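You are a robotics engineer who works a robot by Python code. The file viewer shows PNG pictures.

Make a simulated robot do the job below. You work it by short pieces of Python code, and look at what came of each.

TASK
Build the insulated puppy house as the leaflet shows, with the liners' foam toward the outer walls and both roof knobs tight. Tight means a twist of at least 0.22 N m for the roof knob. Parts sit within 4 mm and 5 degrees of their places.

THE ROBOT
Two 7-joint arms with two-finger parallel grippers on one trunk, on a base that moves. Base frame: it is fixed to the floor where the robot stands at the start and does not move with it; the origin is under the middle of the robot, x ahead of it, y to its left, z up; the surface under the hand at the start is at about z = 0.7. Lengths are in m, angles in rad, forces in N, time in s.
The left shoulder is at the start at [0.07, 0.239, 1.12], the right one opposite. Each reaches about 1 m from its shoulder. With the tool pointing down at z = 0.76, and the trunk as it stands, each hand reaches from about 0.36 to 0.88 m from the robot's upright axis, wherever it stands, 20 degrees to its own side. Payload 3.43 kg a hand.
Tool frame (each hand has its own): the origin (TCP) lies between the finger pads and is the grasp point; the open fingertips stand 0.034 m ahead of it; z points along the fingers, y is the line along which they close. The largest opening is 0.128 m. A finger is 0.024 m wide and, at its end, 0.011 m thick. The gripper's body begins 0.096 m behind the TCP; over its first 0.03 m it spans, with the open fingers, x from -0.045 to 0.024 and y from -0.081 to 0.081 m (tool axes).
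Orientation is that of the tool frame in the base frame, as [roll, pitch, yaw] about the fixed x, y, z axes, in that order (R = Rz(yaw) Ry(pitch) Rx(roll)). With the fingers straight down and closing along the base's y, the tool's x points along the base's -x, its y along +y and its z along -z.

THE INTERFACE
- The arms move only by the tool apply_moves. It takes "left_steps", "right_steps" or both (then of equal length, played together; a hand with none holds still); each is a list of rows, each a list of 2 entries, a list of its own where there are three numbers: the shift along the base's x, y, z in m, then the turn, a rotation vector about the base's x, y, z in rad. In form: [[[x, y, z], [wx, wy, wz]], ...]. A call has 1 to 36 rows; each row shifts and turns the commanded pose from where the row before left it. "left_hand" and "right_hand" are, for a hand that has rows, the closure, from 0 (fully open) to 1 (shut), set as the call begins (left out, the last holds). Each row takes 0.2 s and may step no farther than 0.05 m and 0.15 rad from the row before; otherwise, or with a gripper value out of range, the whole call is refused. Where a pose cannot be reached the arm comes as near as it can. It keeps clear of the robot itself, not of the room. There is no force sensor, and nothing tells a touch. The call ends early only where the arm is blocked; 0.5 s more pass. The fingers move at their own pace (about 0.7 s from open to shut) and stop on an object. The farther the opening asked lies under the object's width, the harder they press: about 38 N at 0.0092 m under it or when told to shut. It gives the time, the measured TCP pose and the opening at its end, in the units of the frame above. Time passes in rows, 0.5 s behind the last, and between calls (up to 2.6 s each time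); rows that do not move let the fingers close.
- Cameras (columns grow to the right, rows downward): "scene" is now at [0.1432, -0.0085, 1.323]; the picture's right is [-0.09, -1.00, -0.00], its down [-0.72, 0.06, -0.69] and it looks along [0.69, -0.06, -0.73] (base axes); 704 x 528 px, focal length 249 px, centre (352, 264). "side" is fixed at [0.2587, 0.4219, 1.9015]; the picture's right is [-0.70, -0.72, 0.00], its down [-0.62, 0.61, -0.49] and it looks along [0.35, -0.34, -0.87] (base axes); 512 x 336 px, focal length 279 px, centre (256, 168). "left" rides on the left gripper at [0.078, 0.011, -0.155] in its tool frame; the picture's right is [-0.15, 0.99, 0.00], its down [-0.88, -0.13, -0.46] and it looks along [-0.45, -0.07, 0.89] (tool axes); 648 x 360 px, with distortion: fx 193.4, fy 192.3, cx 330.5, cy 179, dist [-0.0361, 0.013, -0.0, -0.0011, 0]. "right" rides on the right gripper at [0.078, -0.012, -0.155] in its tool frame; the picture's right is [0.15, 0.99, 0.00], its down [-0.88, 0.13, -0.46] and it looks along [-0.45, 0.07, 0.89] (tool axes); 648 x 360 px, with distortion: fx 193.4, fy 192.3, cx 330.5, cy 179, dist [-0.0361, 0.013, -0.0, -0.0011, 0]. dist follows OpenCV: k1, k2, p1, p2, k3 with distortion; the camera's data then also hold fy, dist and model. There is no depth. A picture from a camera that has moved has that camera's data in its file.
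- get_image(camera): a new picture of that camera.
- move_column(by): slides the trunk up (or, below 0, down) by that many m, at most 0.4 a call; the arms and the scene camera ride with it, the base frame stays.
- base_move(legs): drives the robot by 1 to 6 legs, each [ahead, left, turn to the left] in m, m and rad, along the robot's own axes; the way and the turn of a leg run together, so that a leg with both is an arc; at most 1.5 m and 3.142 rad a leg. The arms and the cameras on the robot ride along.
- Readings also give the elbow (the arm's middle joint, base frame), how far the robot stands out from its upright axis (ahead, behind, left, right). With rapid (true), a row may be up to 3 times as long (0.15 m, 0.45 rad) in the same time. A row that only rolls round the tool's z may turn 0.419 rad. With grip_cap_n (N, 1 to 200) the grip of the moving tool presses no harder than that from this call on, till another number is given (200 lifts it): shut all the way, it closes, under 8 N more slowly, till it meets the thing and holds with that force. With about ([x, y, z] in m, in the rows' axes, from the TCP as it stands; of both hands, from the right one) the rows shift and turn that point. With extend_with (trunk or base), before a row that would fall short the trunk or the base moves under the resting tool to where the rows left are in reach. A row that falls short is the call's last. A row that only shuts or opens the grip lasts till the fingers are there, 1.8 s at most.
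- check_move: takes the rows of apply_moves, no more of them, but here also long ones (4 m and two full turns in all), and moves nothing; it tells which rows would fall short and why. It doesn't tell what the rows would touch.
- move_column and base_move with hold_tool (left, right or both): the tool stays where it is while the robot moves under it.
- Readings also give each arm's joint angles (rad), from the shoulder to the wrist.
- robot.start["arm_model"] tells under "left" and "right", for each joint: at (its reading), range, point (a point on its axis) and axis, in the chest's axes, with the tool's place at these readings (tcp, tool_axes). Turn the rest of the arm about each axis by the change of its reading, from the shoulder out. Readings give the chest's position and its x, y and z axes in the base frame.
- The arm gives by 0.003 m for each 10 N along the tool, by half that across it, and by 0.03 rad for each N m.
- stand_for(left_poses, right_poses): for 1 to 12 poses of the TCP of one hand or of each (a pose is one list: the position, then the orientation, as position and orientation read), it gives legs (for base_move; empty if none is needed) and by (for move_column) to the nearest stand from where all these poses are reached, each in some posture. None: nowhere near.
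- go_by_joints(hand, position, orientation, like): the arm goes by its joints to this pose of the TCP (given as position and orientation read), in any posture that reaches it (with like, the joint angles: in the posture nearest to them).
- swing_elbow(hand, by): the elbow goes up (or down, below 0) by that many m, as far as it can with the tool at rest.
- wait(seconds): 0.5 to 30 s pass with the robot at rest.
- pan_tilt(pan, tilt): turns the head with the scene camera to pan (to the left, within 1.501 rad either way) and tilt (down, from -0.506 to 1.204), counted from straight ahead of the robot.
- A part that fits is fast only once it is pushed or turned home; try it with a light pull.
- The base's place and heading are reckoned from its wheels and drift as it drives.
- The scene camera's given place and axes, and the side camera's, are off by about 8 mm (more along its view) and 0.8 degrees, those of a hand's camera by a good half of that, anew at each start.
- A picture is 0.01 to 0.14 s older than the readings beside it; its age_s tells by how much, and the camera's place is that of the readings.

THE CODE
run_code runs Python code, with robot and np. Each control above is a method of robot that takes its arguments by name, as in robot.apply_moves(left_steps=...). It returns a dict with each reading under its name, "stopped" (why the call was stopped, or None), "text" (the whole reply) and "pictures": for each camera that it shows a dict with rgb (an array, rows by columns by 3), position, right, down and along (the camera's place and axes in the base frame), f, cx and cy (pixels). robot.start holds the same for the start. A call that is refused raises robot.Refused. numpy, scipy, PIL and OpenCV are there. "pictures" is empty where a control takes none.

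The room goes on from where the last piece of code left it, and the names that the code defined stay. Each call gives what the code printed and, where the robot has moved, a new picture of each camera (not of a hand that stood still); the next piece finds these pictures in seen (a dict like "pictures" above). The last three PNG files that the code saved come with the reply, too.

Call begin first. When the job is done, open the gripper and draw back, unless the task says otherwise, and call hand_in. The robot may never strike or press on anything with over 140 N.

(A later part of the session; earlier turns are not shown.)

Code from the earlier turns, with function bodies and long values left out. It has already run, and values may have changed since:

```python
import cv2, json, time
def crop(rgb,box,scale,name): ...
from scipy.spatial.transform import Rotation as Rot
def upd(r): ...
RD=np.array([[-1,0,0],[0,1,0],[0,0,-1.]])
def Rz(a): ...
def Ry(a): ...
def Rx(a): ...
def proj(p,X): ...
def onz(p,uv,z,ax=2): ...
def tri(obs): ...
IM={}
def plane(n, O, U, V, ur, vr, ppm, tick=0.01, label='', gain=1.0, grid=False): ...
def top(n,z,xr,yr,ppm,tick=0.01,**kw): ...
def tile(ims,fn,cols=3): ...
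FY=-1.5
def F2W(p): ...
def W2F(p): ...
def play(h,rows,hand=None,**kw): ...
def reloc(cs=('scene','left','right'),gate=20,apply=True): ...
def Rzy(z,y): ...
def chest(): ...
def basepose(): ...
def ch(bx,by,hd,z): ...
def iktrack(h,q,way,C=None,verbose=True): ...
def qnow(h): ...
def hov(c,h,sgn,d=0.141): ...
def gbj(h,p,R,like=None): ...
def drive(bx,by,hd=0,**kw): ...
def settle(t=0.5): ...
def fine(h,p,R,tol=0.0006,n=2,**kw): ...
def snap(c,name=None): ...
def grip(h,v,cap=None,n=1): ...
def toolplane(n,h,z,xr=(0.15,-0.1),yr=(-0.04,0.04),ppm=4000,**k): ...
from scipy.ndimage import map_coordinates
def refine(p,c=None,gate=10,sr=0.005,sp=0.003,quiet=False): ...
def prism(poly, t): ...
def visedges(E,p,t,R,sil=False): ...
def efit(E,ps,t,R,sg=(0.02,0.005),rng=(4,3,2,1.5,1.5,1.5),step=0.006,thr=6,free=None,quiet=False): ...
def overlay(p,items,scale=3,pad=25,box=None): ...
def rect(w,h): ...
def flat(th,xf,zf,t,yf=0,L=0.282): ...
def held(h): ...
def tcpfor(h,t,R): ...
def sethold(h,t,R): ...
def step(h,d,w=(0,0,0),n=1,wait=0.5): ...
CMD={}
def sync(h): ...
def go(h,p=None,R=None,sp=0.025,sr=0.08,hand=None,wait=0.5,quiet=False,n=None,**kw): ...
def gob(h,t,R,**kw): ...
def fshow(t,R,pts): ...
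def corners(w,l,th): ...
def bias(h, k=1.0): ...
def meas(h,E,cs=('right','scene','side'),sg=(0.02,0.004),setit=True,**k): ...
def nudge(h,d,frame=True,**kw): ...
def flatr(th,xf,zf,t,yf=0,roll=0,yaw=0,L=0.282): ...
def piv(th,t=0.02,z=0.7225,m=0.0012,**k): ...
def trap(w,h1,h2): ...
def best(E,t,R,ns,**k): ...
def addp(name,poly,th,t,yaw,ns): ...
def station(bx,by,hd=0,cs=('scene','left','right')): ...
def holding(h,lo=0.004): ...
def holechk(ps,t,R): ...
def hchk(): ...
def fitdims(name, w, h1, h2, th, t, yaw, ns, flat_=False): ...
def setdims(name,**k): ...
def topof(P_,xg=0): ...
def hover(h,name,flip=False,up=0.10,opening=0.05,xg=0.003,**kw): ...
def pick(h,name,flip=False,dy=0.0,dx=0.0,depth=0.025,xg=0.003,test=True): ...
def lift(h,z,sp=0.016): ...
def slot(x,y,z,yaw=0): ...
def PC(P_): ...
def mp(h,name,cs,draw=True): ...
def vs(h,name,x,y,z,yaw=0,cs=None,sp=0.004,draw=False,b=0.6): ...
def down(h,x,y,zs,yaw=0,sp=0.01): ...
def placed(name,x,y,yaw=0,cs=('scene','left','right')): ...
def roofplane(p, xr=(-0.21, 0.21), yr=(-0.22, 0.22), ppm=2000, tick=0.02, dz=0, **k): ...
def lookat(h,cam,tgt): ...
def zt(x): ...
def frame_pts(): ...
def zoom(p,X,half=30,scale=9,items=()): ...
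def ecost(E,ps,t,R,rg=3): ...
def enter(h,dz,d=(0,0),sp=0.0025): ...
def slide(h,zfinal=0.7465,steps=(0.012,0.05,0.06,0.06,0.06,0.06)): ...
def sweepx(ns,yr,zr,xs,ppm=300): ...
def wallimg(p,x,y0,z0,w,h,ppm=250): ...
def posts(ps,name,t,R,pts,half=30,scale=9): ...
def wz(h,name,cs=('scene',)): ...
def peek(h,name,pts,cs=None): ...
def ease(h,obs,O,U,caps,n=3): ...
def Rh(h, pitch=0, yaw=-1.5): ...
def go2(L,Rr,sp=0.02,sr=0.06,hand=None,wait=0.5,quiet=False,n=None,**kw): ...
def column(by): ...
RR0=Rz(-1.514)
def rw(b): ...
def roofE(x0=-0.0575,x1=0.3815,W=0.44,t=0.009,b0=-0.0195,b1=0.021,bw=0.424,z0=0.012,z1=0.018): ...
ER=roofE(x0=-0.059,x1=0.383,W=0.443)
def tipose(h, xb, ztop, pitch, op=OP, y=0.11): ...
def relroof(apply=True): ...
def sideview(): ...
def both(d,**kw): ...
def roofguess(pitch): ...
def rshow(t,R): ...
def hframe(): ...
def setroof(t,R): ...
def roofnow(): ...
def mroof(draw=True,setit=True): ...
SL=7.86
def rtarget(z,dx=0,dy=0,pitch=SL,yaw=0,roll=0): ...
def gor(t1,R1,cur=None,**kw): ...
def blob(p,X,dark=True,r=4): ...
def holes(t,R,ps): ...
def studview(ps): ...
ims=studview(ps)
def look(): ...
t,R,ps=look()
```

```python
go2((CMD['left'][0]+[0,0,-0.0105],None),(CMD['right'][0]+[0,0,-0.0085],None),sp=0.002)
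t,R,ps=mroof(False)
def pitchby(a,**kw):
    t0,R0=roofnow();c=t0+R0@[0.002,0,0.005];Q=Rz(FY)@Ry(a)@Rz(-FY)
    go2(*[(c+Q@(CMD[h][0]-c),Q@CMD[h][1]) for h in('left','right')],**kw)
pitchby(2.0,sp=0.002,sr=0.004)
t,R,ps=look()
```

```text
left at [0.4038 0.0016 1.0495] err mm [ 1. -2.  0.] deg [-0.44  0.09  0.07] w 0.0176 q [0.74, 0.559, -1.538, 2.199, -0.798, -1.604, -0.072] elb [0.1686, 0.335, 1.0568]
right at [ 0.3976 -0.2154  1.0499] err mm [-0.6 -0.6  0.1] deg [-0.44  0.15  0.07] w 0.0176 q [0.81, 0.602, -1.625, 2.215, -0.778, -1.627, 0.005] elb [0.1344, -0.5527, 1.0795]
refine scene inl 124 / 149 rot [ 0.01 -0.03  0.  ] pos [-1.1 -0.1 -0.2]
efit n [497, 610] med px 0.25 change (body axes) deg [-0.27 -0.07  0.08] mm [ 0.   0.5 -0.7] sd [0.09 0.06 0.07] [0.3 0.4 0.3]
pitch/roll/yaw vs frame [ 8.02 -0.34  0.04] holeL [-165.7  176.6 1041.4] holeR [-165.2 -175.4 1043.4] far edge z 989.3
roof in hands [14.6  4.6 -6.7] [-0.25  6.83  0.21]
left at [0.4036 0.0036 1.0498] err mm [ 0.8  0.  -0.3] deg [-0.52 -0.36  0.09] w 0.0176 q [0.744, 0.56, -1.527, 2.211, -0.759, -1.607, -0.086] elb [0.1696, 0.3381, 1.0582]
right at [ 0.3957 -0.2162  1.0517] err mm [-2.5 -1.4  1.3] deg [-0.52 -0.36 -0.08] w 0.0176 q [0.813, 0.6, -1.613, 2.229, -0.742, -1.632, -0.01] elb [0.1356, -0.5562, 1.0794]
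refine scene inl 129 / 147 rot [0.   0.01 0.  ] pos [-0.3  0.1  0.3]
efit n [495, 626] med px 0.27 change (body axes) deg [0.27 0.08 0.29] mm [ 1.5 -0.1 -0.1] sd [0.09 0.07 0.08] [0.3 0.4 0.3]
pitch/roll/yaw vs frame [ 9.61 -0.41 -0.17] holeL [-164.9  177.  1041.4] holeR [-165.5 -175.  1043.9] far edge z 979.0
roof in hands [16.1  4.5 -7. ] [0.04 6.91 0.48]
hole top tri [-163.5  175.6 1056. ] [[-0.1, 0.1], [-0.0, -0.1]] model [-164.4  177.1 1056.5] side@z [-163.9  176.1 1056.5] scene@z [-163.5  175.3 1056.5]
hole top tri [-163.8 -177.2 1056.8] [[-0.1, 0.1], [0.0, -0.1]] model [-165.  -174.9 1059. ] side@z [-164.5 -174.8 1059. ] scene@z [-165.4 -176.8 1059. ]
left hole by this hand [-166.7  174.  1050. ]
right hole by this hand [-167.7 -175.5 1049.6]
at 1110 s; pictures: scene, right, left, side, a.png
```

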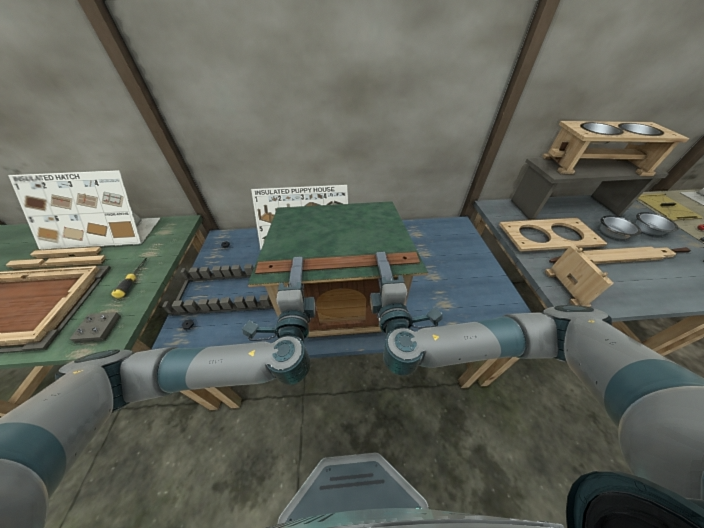

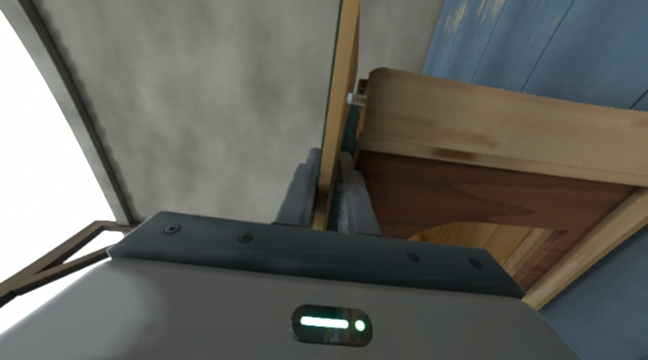

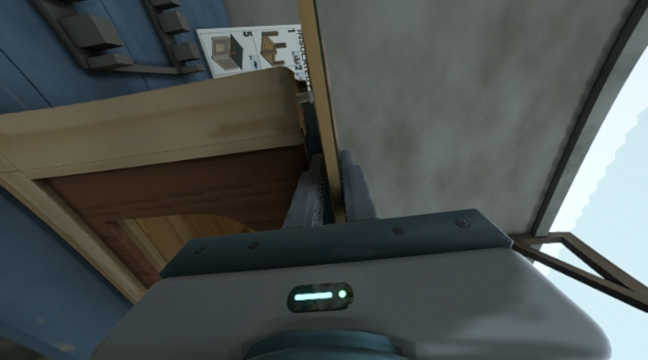

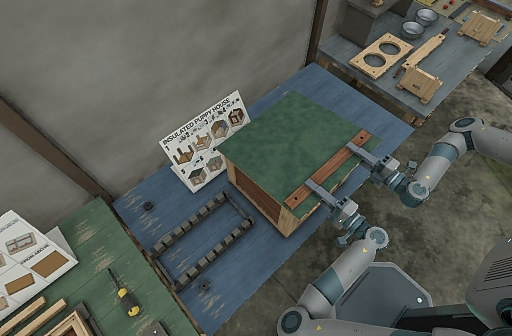

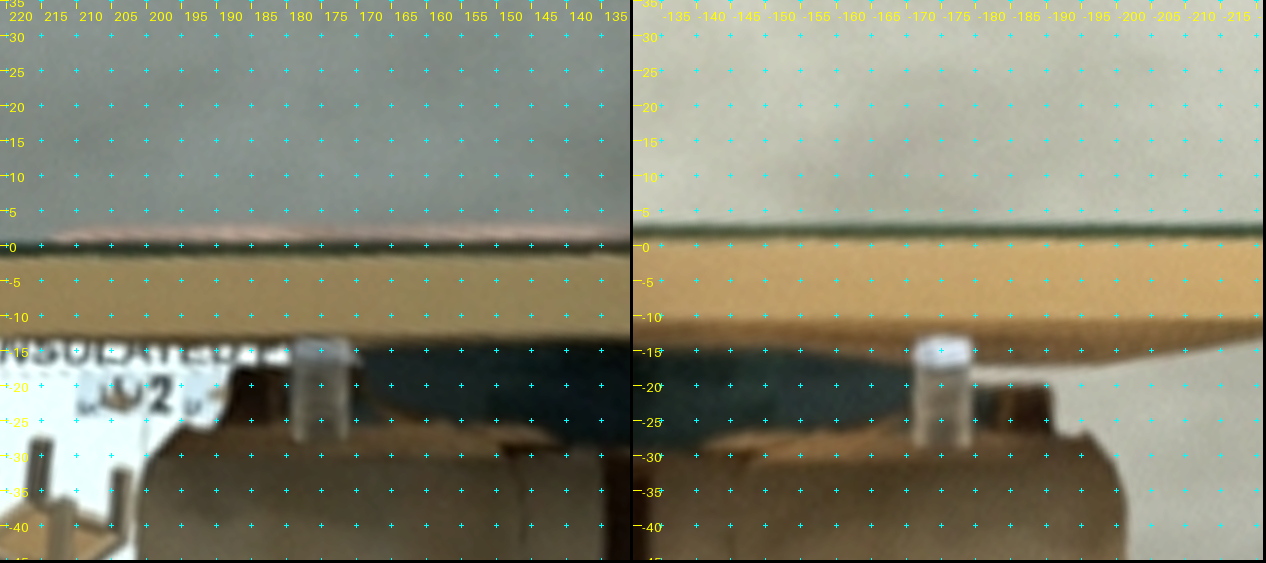

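```python
pitchby(0.9,sp=0.002,sr=0.004,quiet=True)
t,R,ps=mroof(False)
both(np.array([0,0,0.003]),sp=0.0015,quiet=True)
both(np.zeros(3),n=3,hand=1-0.0225/0.128)
t,R,ps=mroof(False)
both(Rz(FY)@[-0.046,0,0.0],sp=0.004)
ps=[refine(snap('scene')),snap('side'),snap('left'),snap('right')]
t,R=efit(ER,ps[:2],*rtarget(1.035,pitch=9),sg=(0.02,0.004),rng=(4,3,2,1.5,1.2,1.2));rshow(t,R)
tile(studview(ps),'a.png',2)
```

```text
refine scene inl 125 / 147 rot [-0.01 -0.01 -0.  ] pos [-0.5  0.3  0.1]
efit n [500, 610] med px 0.27 change (body axes) deg [-0.42 -0.05 -0.19] mm [-0.9  0.1  0.6] sd [0.09 0.06 0.08] [0.3 0.4 0.3]
pitch/roll/yaw vs frame [10.53 -0.3   0.08] holeL [-166.5  176.7 1042.3] holeR [-165.7 -175.3 1044.1] far edge z 973.6
roof in hands [15.3  4.6 -6.4] [-0.4   6.85  0.32]
left at [0.403  0.0029 1.0541] err mm [ 0.1 -0.7  0.7] deg [-0.58 -0.17 -0.07] w 0.0225 q [0.747, 0.562, -1.513, 2.231, -0.728, -1.611, -0.101] elb [0.1675, 0.3379, 1.0581]
right at [ 0.3971 -0.2158  1.0552] err mm [-1.2 -0.9  1.5] deg [-0.35  0.34  0.22] w 0.0235 q [0.82, 0.604, -1.595, 2.251, -0.695, -1.634, -0.031] elb [0.1367, -0.5569, 1.084]
refine scene inl 128 / 155 rot [-0.01 -0.02 -0.01] pos [-0.7  0.5  0.1]
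efit n [513, 616] med px 0.26 change (body axes) deg [ 0.47  0.01 -0.19] mm [ 0.4  0.  -1.8] sd [0.09 0.06 0.08] [0.3 0.4 0.3]
pitch/roll/yaw vs frame [10.91 -0.21  0.  ] holeL [-165.9  177.1 1044.3] holeR [-165.6 -174.9 1045.6] far edge z 972.9
roof in hands [15.5  4.6 -8.2] [0.07 6.86 0.1 ]
left at [0.3585 0.0032 1.0532] err mm [ 1.6 -1.6 -0.2] deg [-0.58 -0.17 -0.07] w 0.0225 q [0.705, 0.559, -1.569, 2.318, -0.81, -1.703, -0.14] elb [0.1573, 0.3386, 1.0459]
right at [ 0.353  -0.2135  1.0547] err mm [0.7 0.1 1. ] deg [-0.41  0.23  0.16] w 0.0233 q [0.77, 0.6, -1.637, 2.34, -0.782, -1.721, -0.075] elb [0.1215, -0.5568, 1.0709]
refine scene inl 138 / 162 rot [-0.01 -0.02 -0.01] pos [-0.7  0.4  0.1]
efit n [506, 643] med px 0.25 change (body axes) deg [-0.19  0.72 -0.17] mm [-3.   1.4  2.2] sd [0.09 0.06 0.07] [0.3 0.4 0.3]
pitch/roll/yaw vs frame [ 9.72 -0.22 -0.17] holeL [-167.6  177.4 1036.9] holeR [-168.5 -174.6 1038.3] far edge z 973.3
at 1119 s; pictures: scene, right, left, side, a.png
```

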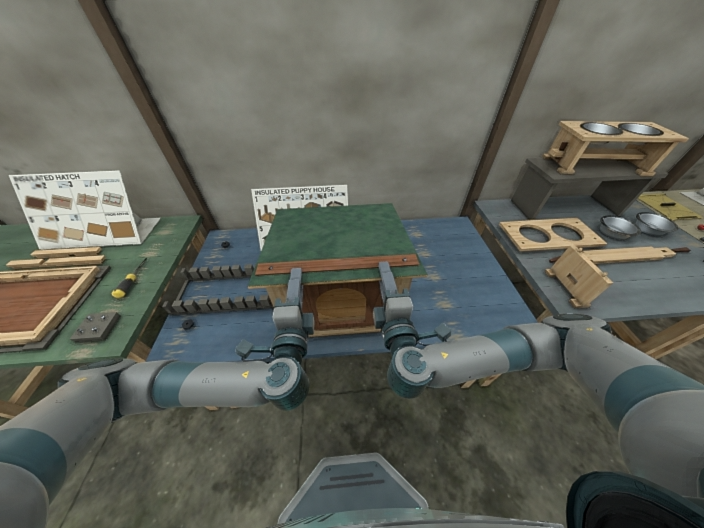

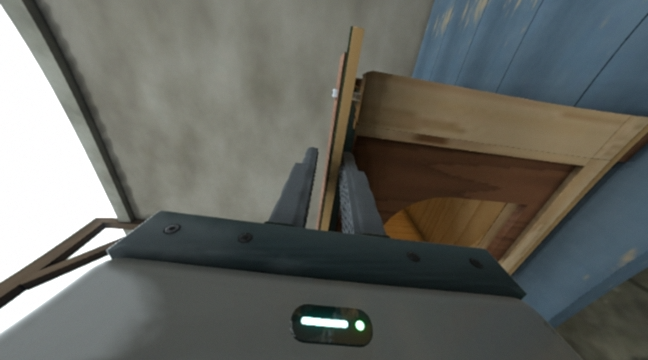

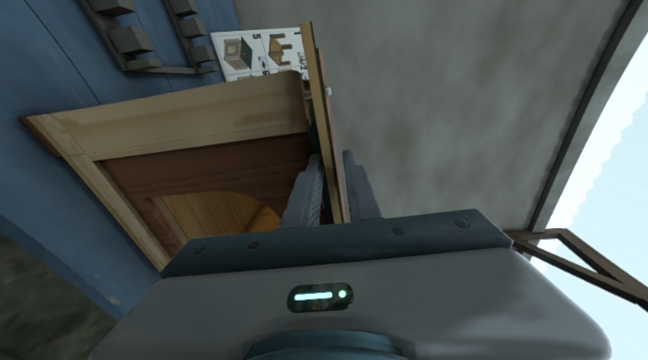

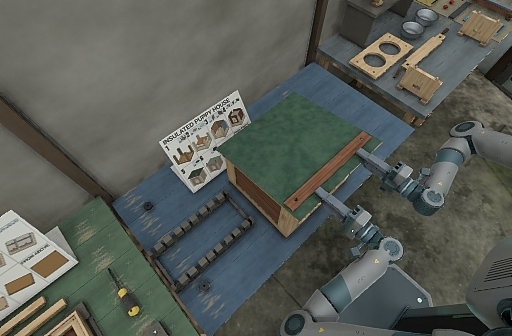

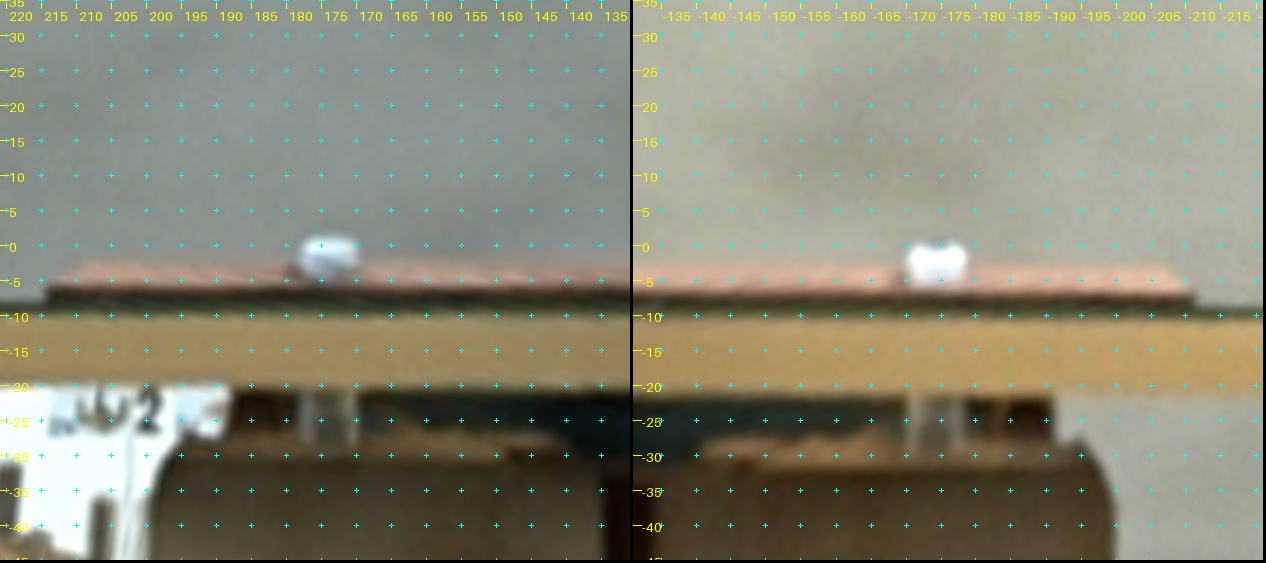

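```python
both(np.array([0,0,-0.0135]),sp=0.0015)
both(np.zeros(3),n=2,hand=1-0.04/0.128,quiet=True)
ps=[refine(snap('scene')),snap('side'),snap('left'),snap('right')]
t,R=efit(ER,ps[:2],*rtarget(1.0273),sg=(0.02,0.004),rng=(4,3,2,1.5,1.2,1.2));rshow(t,R)
ims=studview(ps)
upd(robot.base_move(legs=[[-0.07,0,0]])); settle(0.6); reloc(('scene',),gate=10); sync('left');sync('right')
ps=[refine(snap('scene')),snap('side'),snap('left'),snap('right')]
t,R=efit(ER,ps[:2],*rtarget(1.0273),sg=(0.02,0.004),rng=(4,3,2,1.5,1.2,1.2));rshow(t,R); ROOF=(t,R)
tile(ims+studview(ps),'a.png',2)
```

```text
left at [0.3586 0.0031 1.0408] err mm [ 1.7 -1.7  0.9] deg [-0.58 -0.17 -0.07] w 0.0225 q [0.686, 0.56, -1.578, 2.288, -0.831, -1.682, -0.113] elb [0.1524, 0.3401, 1.0445]
right at [ 0.3543 -0.2142  1.0397] err mm [ 2.  -0.5 -0.5] deg [-0.29  0.05  0.22] w 0.0225 q [0.745, 0.602, -1.648, 2.3, -0.813, -1.695, -0.044] elb [0.1142, -0.5522, 1.06]
refine scene inl 137 / 165 rot [-0.   -0.01 -0.  ] pos [-0.7  0.   0.3]
efit n [517, 609] med px 0.24 change (body axes) deg [0.05 0.5  0.03] mm [-3.3  0.1  1.4] sd [0.09 0.06 0.07] [0.3 0.3 0.3]
pitch/roll/yaw vs frame [8.36 0.05 0.03] holeL [-168.6  176.1 1029.2] holeR [-168.4 -175.9 1028.9] far edge z 973.7
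reloc n [145] med px 0.15 yaw deg 0.000 shift mm [0.12 0.26]
refine scene inl 120 / 147 rot [ 0.01 -0.08 -0.01] pos [-2.4 -0.3 -0.6]
efit n [526, 642] med px 0.27 change (body axes) deg [-0.29  0.3  -0.13] mm [-2.8  1.3 -0.6] sd [0.09 0.07 0.08] [0.3 0.3 0.3]
pitch/roll/yaw vs frame [ 8.16 -0.31 -0.13] holeL [-168.   177.3 1026.2] holeR [-168.5 -174.7 1028.1] far edge z 973.0
at 1126 s; pictures: scene, right, left, side, a.png
```

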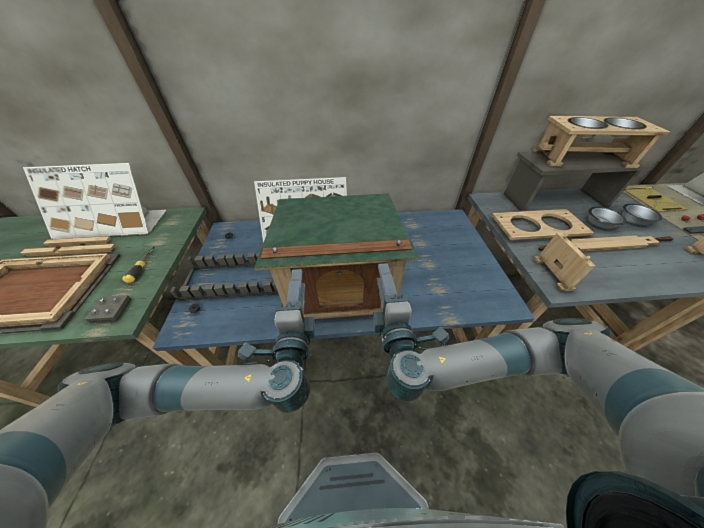

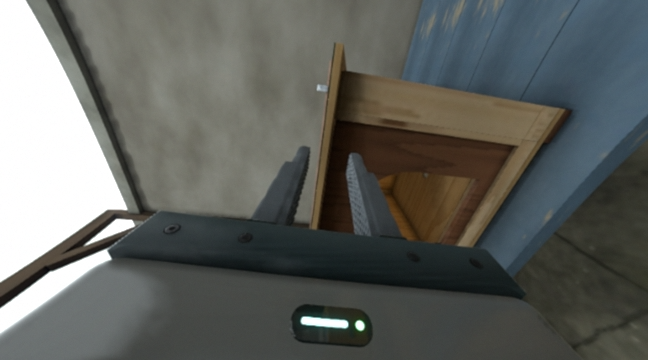

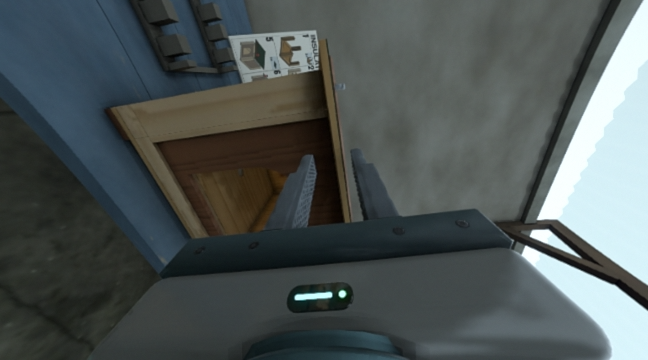

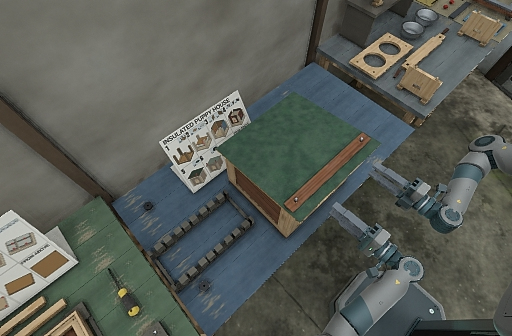

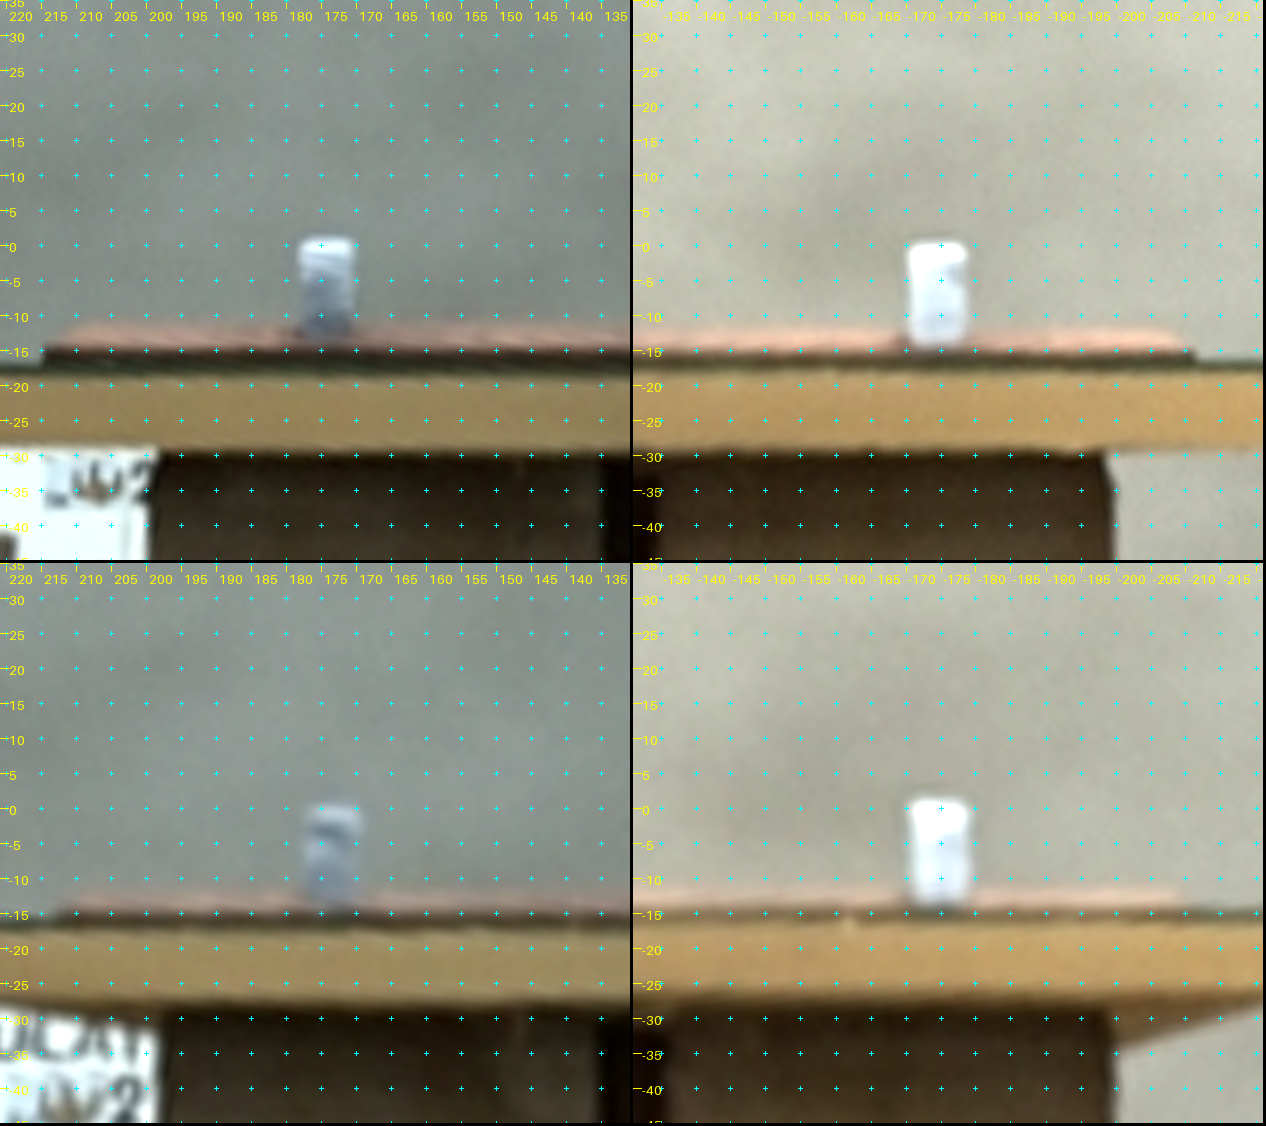

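```python
upd(robot.base_move(legs=[[-0.06,0,0]])); settle(0.5)
b=basepose();c,Rc=chest();print(b,c)
for h,s in(('left',1),('right',-1)):
    pt=np.array([b[0],b[1],0])+Rz(-1.5)@[0.50,s*0.28,1.20]
    gbj(h,pt,RD,like=[1.65,1.0,-1.45,2.15,1.7,-1.7,1.1]); sync(h)
column(0.03)
station(0.08,0.14,0)
go('left',[0.60,0.46,1.0],RD,sp=0.025,hand=1-0.07/0.128)
IM['k1']=refine(snap('left'))
tile([top('k1',0.712,(0.44,0.54),(0.44,0.54),6000,0.01,gain=2),top('k1',0.712,(0.83,0.95),(0.38,0.50),5000,0.01,gain=2)],'a.png',2)
```

```text
[-0.3102 -0.0812 -1.6561] [-0.3058 -0.082   1.3373]
left [0.202, 0.1767, 1.1994] [-3.14, 0.001, 3.116] w 0.0395 q [1.731, 0.967, -1.48, 2.122, 1.761, -1.71, 1.199] elb [0.0572, 0.4772, 1.3829]
t 1134.1 base [-0.311, -0.0764, -0.055] chest [-0.3057, -0.0775, 1.3392]
right [0.1729, -0.3806, 1.2013] [-3.136, 0.0, 3.121] w 0.0394 q [1.695, 0.962, -1.433, 2.122, 1.754, -1.738, 1.15] elb [0.0001, -0.6656, 1.3744]
t 1138.7 base [-0.311, -0.0764, -0.055] chest [-0.3057, -0.077, 1.3374]
chest [-0.3052 -0.0813  1.3654] [0.1979 0.1855 1.2298] [ 0.1823 -0.3734  1.2307] [-0.847, 0.093]
base [0.0765 0.1502 0.0055]
reloc n [163, 61, 124] med px 0.23 yaw deg 0.186 shift mm [-1.47 -1.81]
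reloc n [161, 68, 114] med px 0.22 yaw deg -0.006 shift mm [-0.04  0.02]
base [0.0742 0.1468 0.1847]
left at [0.6015 0.4597 1.0006] err mm [ 1.5 -0.3  0.6] deg [0.09 0.06 0.21] w 0.0695 q [1.363, 0.983, -1.658, 1.993, 1.354, -1.384, 1.035] elb [0.4229, 0.7126, 1.3115]
refine left inl 28 / 41 rot [ 0.1  -0.04 -0.01] pos [-0.4 -0.7 -0.5]
at 1149 s; pictures: scene, right, left, side, a.png
```

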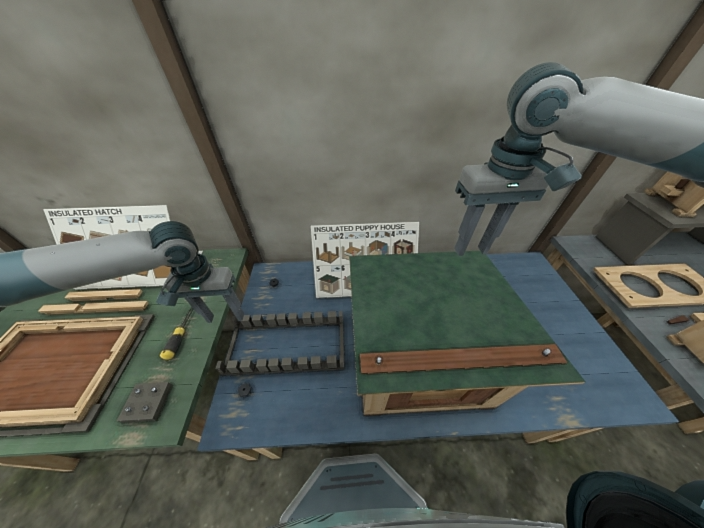

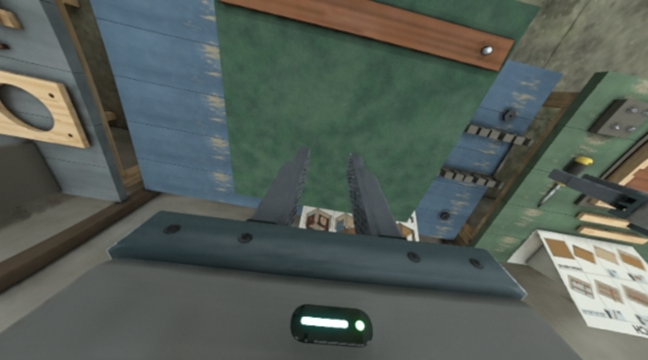

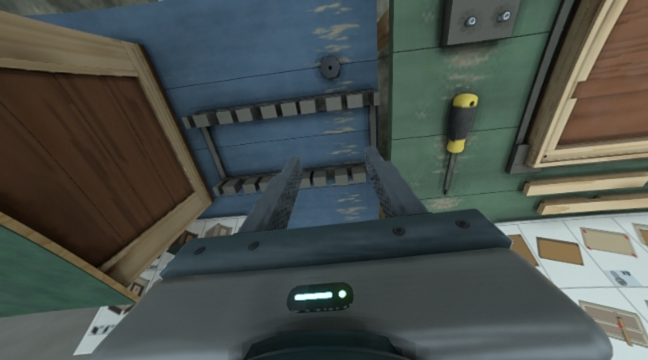

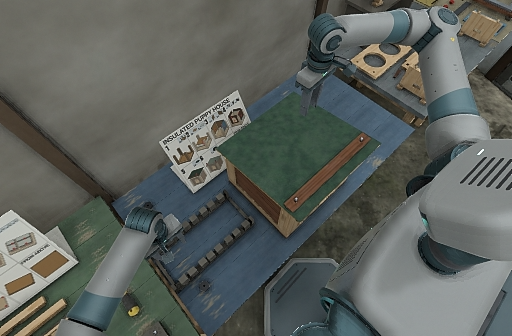

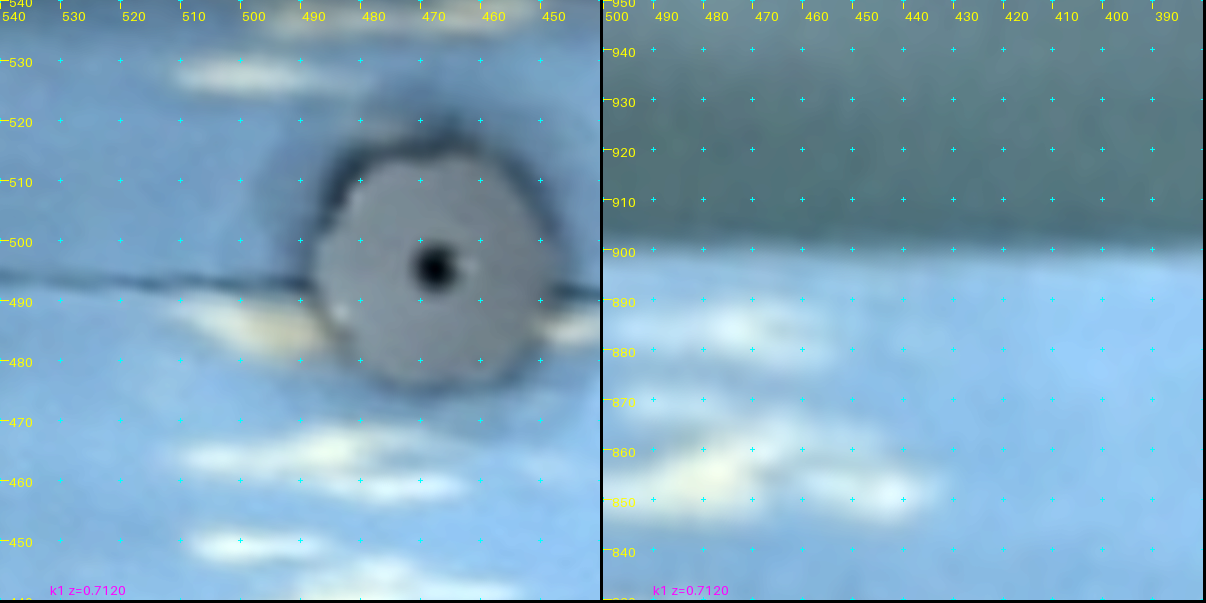

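```python
go('left',[0.53,0.467,0.80],RD,sp=0.02)
IM['k2']=refine(snap('left'))
go('left',[0.47,0.467,0.79],Ry(-28)@RD,sp=0.015)
IM['k3']=refine(snap('left'))
K1=np.array([0.4953,0.4675,0.712])
ims=[top(n,0.712,(0.46,0.53),(0.4325,0.5025),8000,0.005,gain=2) for n in('k2','k3')]
for n in('k2','k3'):
    u=proj(IM[n],K1)[0].astype(int);a=IM[n]['rgb'][max(0,u[1]-28):u[1]+28,u[0]-28:u[0]+28];ims.append(np.clip(cv2.resize(a,None,fx=10,fy=10,interpolation=cv2.INTER_CUBIC)*2.0,0,255).astype(np.uint8))
tile(ims,'a.png',2)
p=IM['l3'];crop(p['rgb'],(310,20,370,60),16,'b.png')
```

```text
left at [0.5299 0.4653 0.8008] err mm [-0.1 -1.7  0.8] deg [0.09 0.06 0.21] w 0.0695 q [1.025, 0.935, -1.791, 1.876, 1.002, -1.079, 1.126] elb [0.3977, 0.7, 1.2124]
refine: few 3
left at [0.4715 0.4669 0.7897] err mm [ 1.5 -0.1 -0.3] deg [ 0.13  0.04 -0.01] w 0.0695 q [0.688, 1.066, -1.768, 2.149, 0.028, -1.072, 1.646] elb [0.3089, 0.7381, 1.1779]
refine: few 4
at 1154 s; pictures: scene, left, side, a.png, b.png
```

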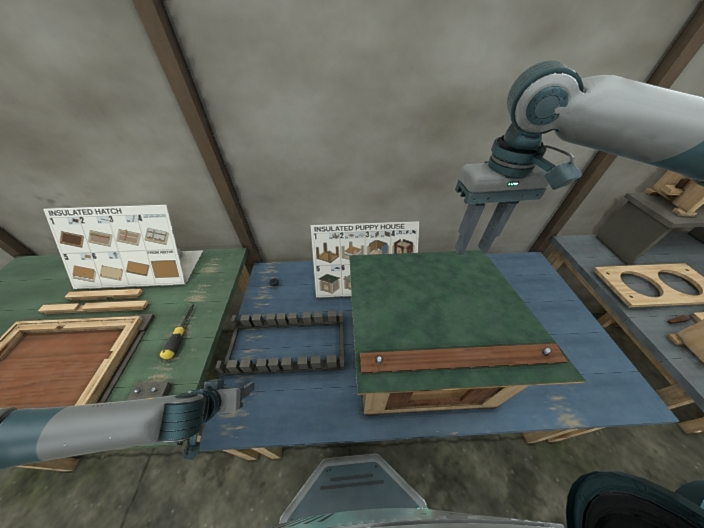

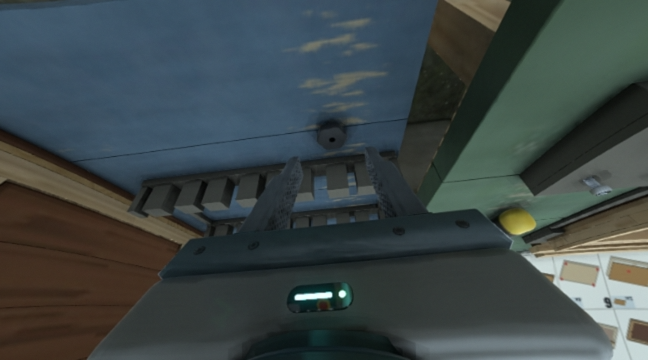

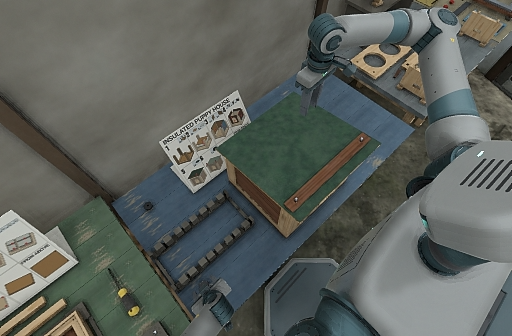

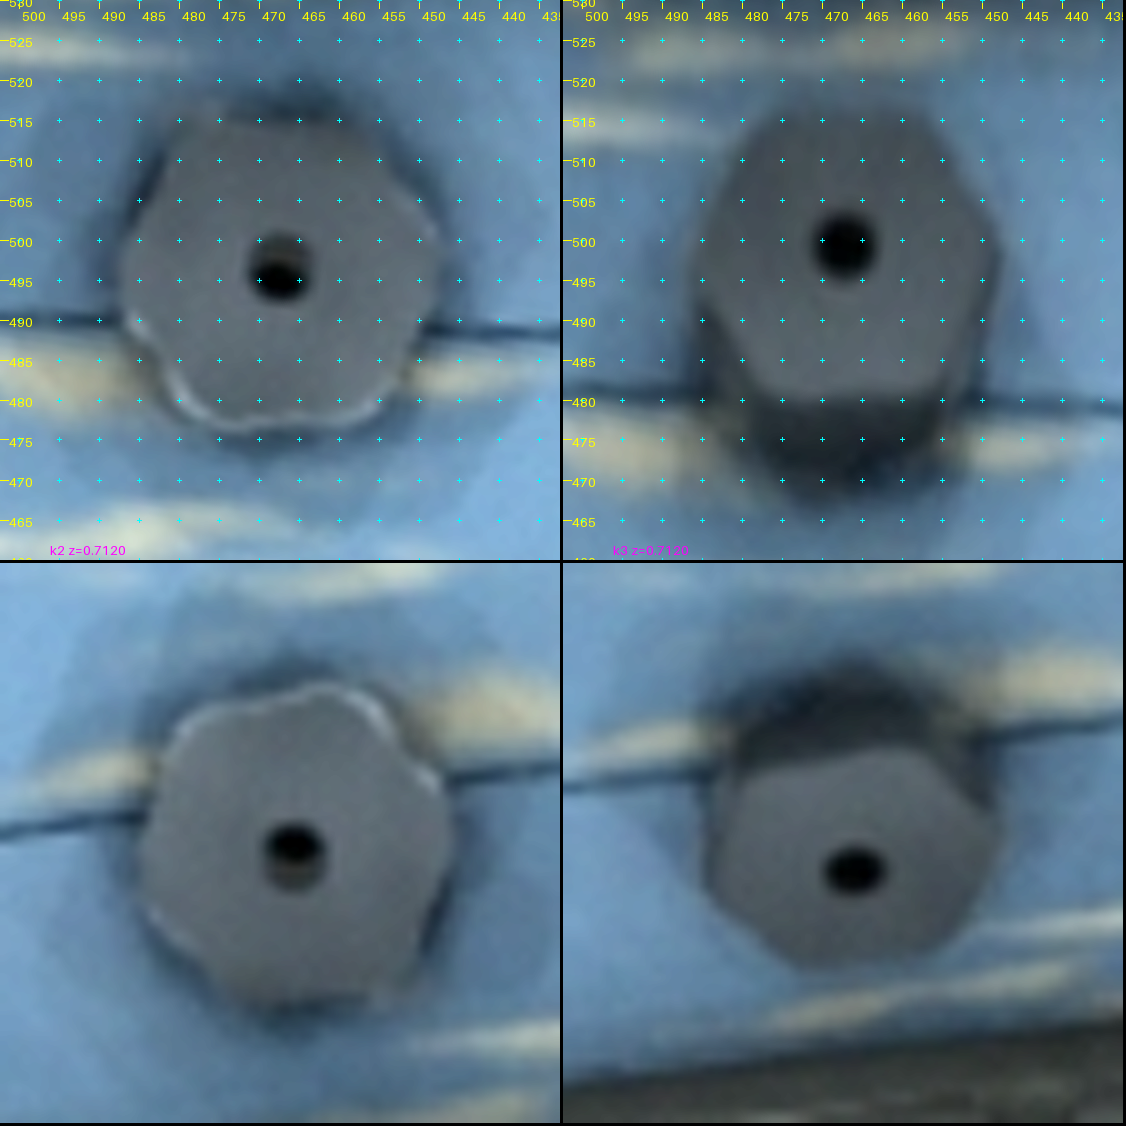

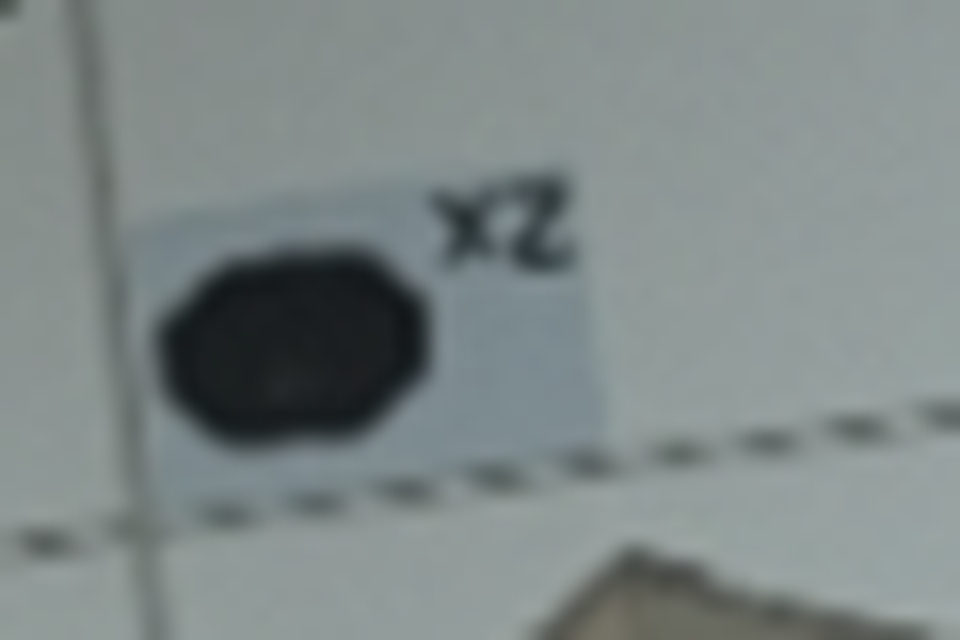

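```python
print(tri([(IM['k1'],(464,101)),(IM['k3'],(516,221))]),onz(IM['k1'],(393,60),0.80),onz(IM['k1'],(393,60),0.78),onz(IM['k1'],(378,60),0.70))
def knobfit(p,c,R=np.eye(3),show=False,skip=None):
    # c: centre of the top face; radial edge search, fit centre + 6th harmonic
    c=np.array(c,float);im=cv2.GaussianBlur(np.asarray(p['rgb']).astype(np.float32),(0,0),0.5)
    for it in range(3):
        th=np.radians(np.arange(0,360,4.));rr=np.arange(0.014,0.0255,0.0002)
        X=c+(rr[None,:,None]*np.stack([np.cos(th),np.sin(th),0*th],1)[:,None])@R.T
        u=proj(p,X.reshape(-1,3));pr=np.stack([map_coordinates(im[...,k],[u[:,1],u[:,0]],order=1) for k in range(3)],-1).reshape(len(th),len(rr),3)
        d=np.linalg.norm(pr-np.median(pr[:,:6],axis=1,keepdims=True),axis=2);g=d[:,6:]-d[:,:-6];r=rr[3:-3][g.argmax(1)]
        A=np.c_[np.ones(len(th)),np.cos(th),np.sin(th),np.cos(6*th),np.sin(6*th)];w=np.ones(len(th))
        for _ in range(6):
            x=np.linalg.lstsq(A*w[:,None],r*w,rcond=None)[0];w=1/(1+((r-A@x)/0.0006)**2)
        c=c+R@[x[1],x[2],0]
    lobe=np.degrees(np.arctan2(x[4],x[3]))/6
    print('knob',np.round(c,4),'r %.1f amp %.2f lobe at %.1f deg, flats at %.1f'%(x[0]*1000,np.hypot(x[3],x[4])*1000,lobe,(lobe+30)%60)); return c,lobe
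for n in('k1','k2'): knobfit(IM[n],[0.496,0.4675,0.7155])
print(tri([(IM[n],blob(IM[n],[0.496,0.4675,0.7155],r=5)) for n in('k1','k2','k3')]))
```

```text
(array([0.5818, 0.6855, 0.8173]), [[0.2, -0.1], [-0.4, -0.0]]) [0.5048 0.5711 0.8   ] [0.5037 0.5767 0.78  ] [0.4952 0.5683 0.7   ]
knob [0.4932 0.4658 0.7155] r 21.0 amp 1.25 lobe at -20.6 deg, flats at 9.4
knob [0.4948 0.4674 0.7155] r 19.6 amp 0.67 lobe at -24.0 deg, flats at 6.0
(array([0.4954, 0.4676, 0.7159]), [[0.0, -0.1], [-0.0, 0.3], [0.0, -0.1]])
at 1154 s; pictures: none, as the robot has not moved
```

```python
K1=np.array([0.4954,0.4676,0.716])
def spin(h,deg,dz=0,hand=None,step=0.3,wait=0.4,**kw):
    # pure roll about the commanded tool axis; deg>0 = anticlockwise seen from above
    p0,R0=CMD[h];ax=-R0[:,2];n=max(1,int(np.ceil(abs(np.radians(deg))/step)))
    rows=[[(ax*dz/n).tolist(),(ax*np.radians(deg)/n).tolist()] for _ in range(n)]
    r=play(h,rows,hand,**kw);CMD[h]=(p0+ax*dz,Rot.from_rotvec(ax*np.radians(deg)).as_matrix()@R0)
    if r.get('stopped') or 'short' in r['text']: print(r['text'][:400]); settle(0.5); raise RuntimeError('spin fell short')
    if wait: settle(wait+0.1)
    return r
go('left',[0.4954,0.4676,0.80],RD,sp=0.015,hand=1-0.05/0.128,quiet=True)
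go('left',[0.4954,0.4676,0.765],Rz(36)@RD,sp=0.01)
obs=[]
for a in (0,-60,-60,-60,180):
    if a: spin('left',a)
    p=snap('left');uv=blob(p,K1,r=5);X=onz(p,uv,0.716);t_,R_=p['tcp']['left'];b_=R_.T@(X-t_)
    obs.append((qnow('left'),b_));print(a,np.round(uv,1),'world',np.round(X,4),'tool',np.round(b_*1000,1),'tcp',np.round(t_,4),qnow('left'))
```

```text
left at [0.4956 0.4695 0.7656] err mm [0.2 1.9 0.6] deg [-0.06  0.24 -0.03] w 0.0495 q [0.859, 0.948, -1.698, 1.876, 0.892, -1.07, 1.759] elb [0.3715, 0.7031, 1.1818]
0 [333.5 157.4] world [0.4965 0.4685 0.716 ] tool [-0.4 -1.4 49.6] tcp [0.4956 0.4695 0.7656] [0.859, 0.948, -1.698, 1.876, 0.892, -1.07, 1.759]
-60 [333.  156.1] world [0.4959 0.4675 0.716 ] tool [-1.2  0.5 50.4] tcp [0.4947 0.4676 0.7664] [1.019, 0.925, -1.922, 1.878, 0.913, -0.977, 0.799]
-60 [332.8 156.4] world [0.4964 0.4641 0.716 ] tool [-4.   2.1 50.8] tcp [0.4941 0.4679 0.7668] [1.19, 0.869, -2.176, 1.876, 0.923, -0.857, -0.133]
-60 [332.4 156.9] world [0.495  0.4654 0.716 ] tool [-1.5  3.5 48.8] tcp [0.4944 0.4691 0.7648] [1.185, 0.876, -2.162, 1.883, 0.92, -0.869, -1.182]
180 [332.6 157.8] world [0.4961 0.4679 0.716 ] tool [-0.7 -2.2 48.4] tcp [0.4944 0.4693 0.7644] [0.689, 0.951, -1.464, 1.88, 0.866, -1.166, 1.67]
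at 1169 s; pictures: scene, left, side
```

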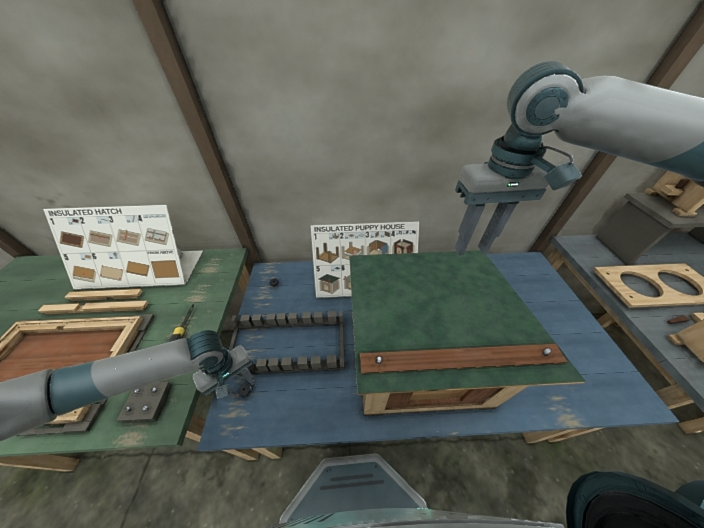

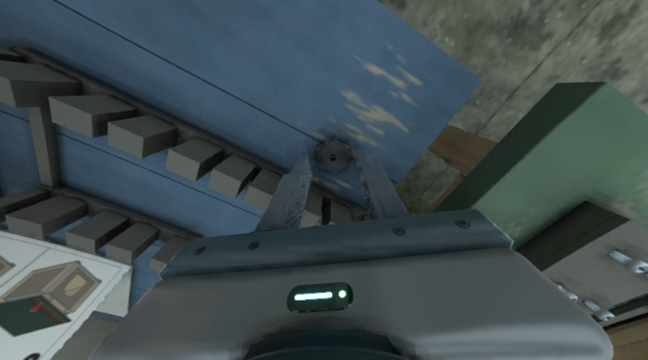

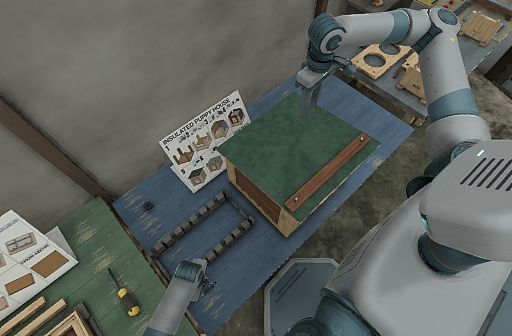

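```python
p0,R0=CMD['left']
go('left',p0+R0@[-0.0005,0,0]+[0,0,-0.029],sp=0.004)
IM['k4']=snap('left')
grip('left',1-0.043/0.128); grip('left',1.0,cap=200,n=4)
IM['k5']=snap('left')
go('left',CMD['left'][0]+[0,0,0.02],sp=0.004); holding('left',0.03)
IM['k6']=snap('left')
def hz(p,box=(285,115,380,200),sc=6,g=2.0): return np.clip(cv2.resize(p['rgb'][box[1]:box[3],box[0]:box[2]],None,fx=sc,fy=sc,interpolation=cv2.INTER_CUBIC)*float(g),0,255).astype(np.uint8)
tile([hz(IM[n]) for n in('k4','k5','k6')],'a.png',3)
```

```text
left at [0.4961 0.4682 0.736 ] err mm [ 0.3  0.3 -0. ] deg [-0.08  0.15 -0.2 ] w 0.0495 q [0.675, 0.918, -1.489, 1.806, 0.848, -1.114, 1.658] elb [0.3463, 0.6976, 1.1433]
left width 0.0425 [0.4948 0.4679 0.738 ]
left width 0.0381 [0.4945 0.4679 0.738 ]
left at [0.4953 0.4669 0.7564] err mm [-0.5 -1.   0.4] deg [-0.06  0.24  0.26] w 0.0381 q [0.689, 0.939, -1.475, 1.855, 0.864, -1.15, 1.674] elb [0.3466, 0.7044, 1.1514]
at 1175 s; pictures: scene, left, side, a.png
```

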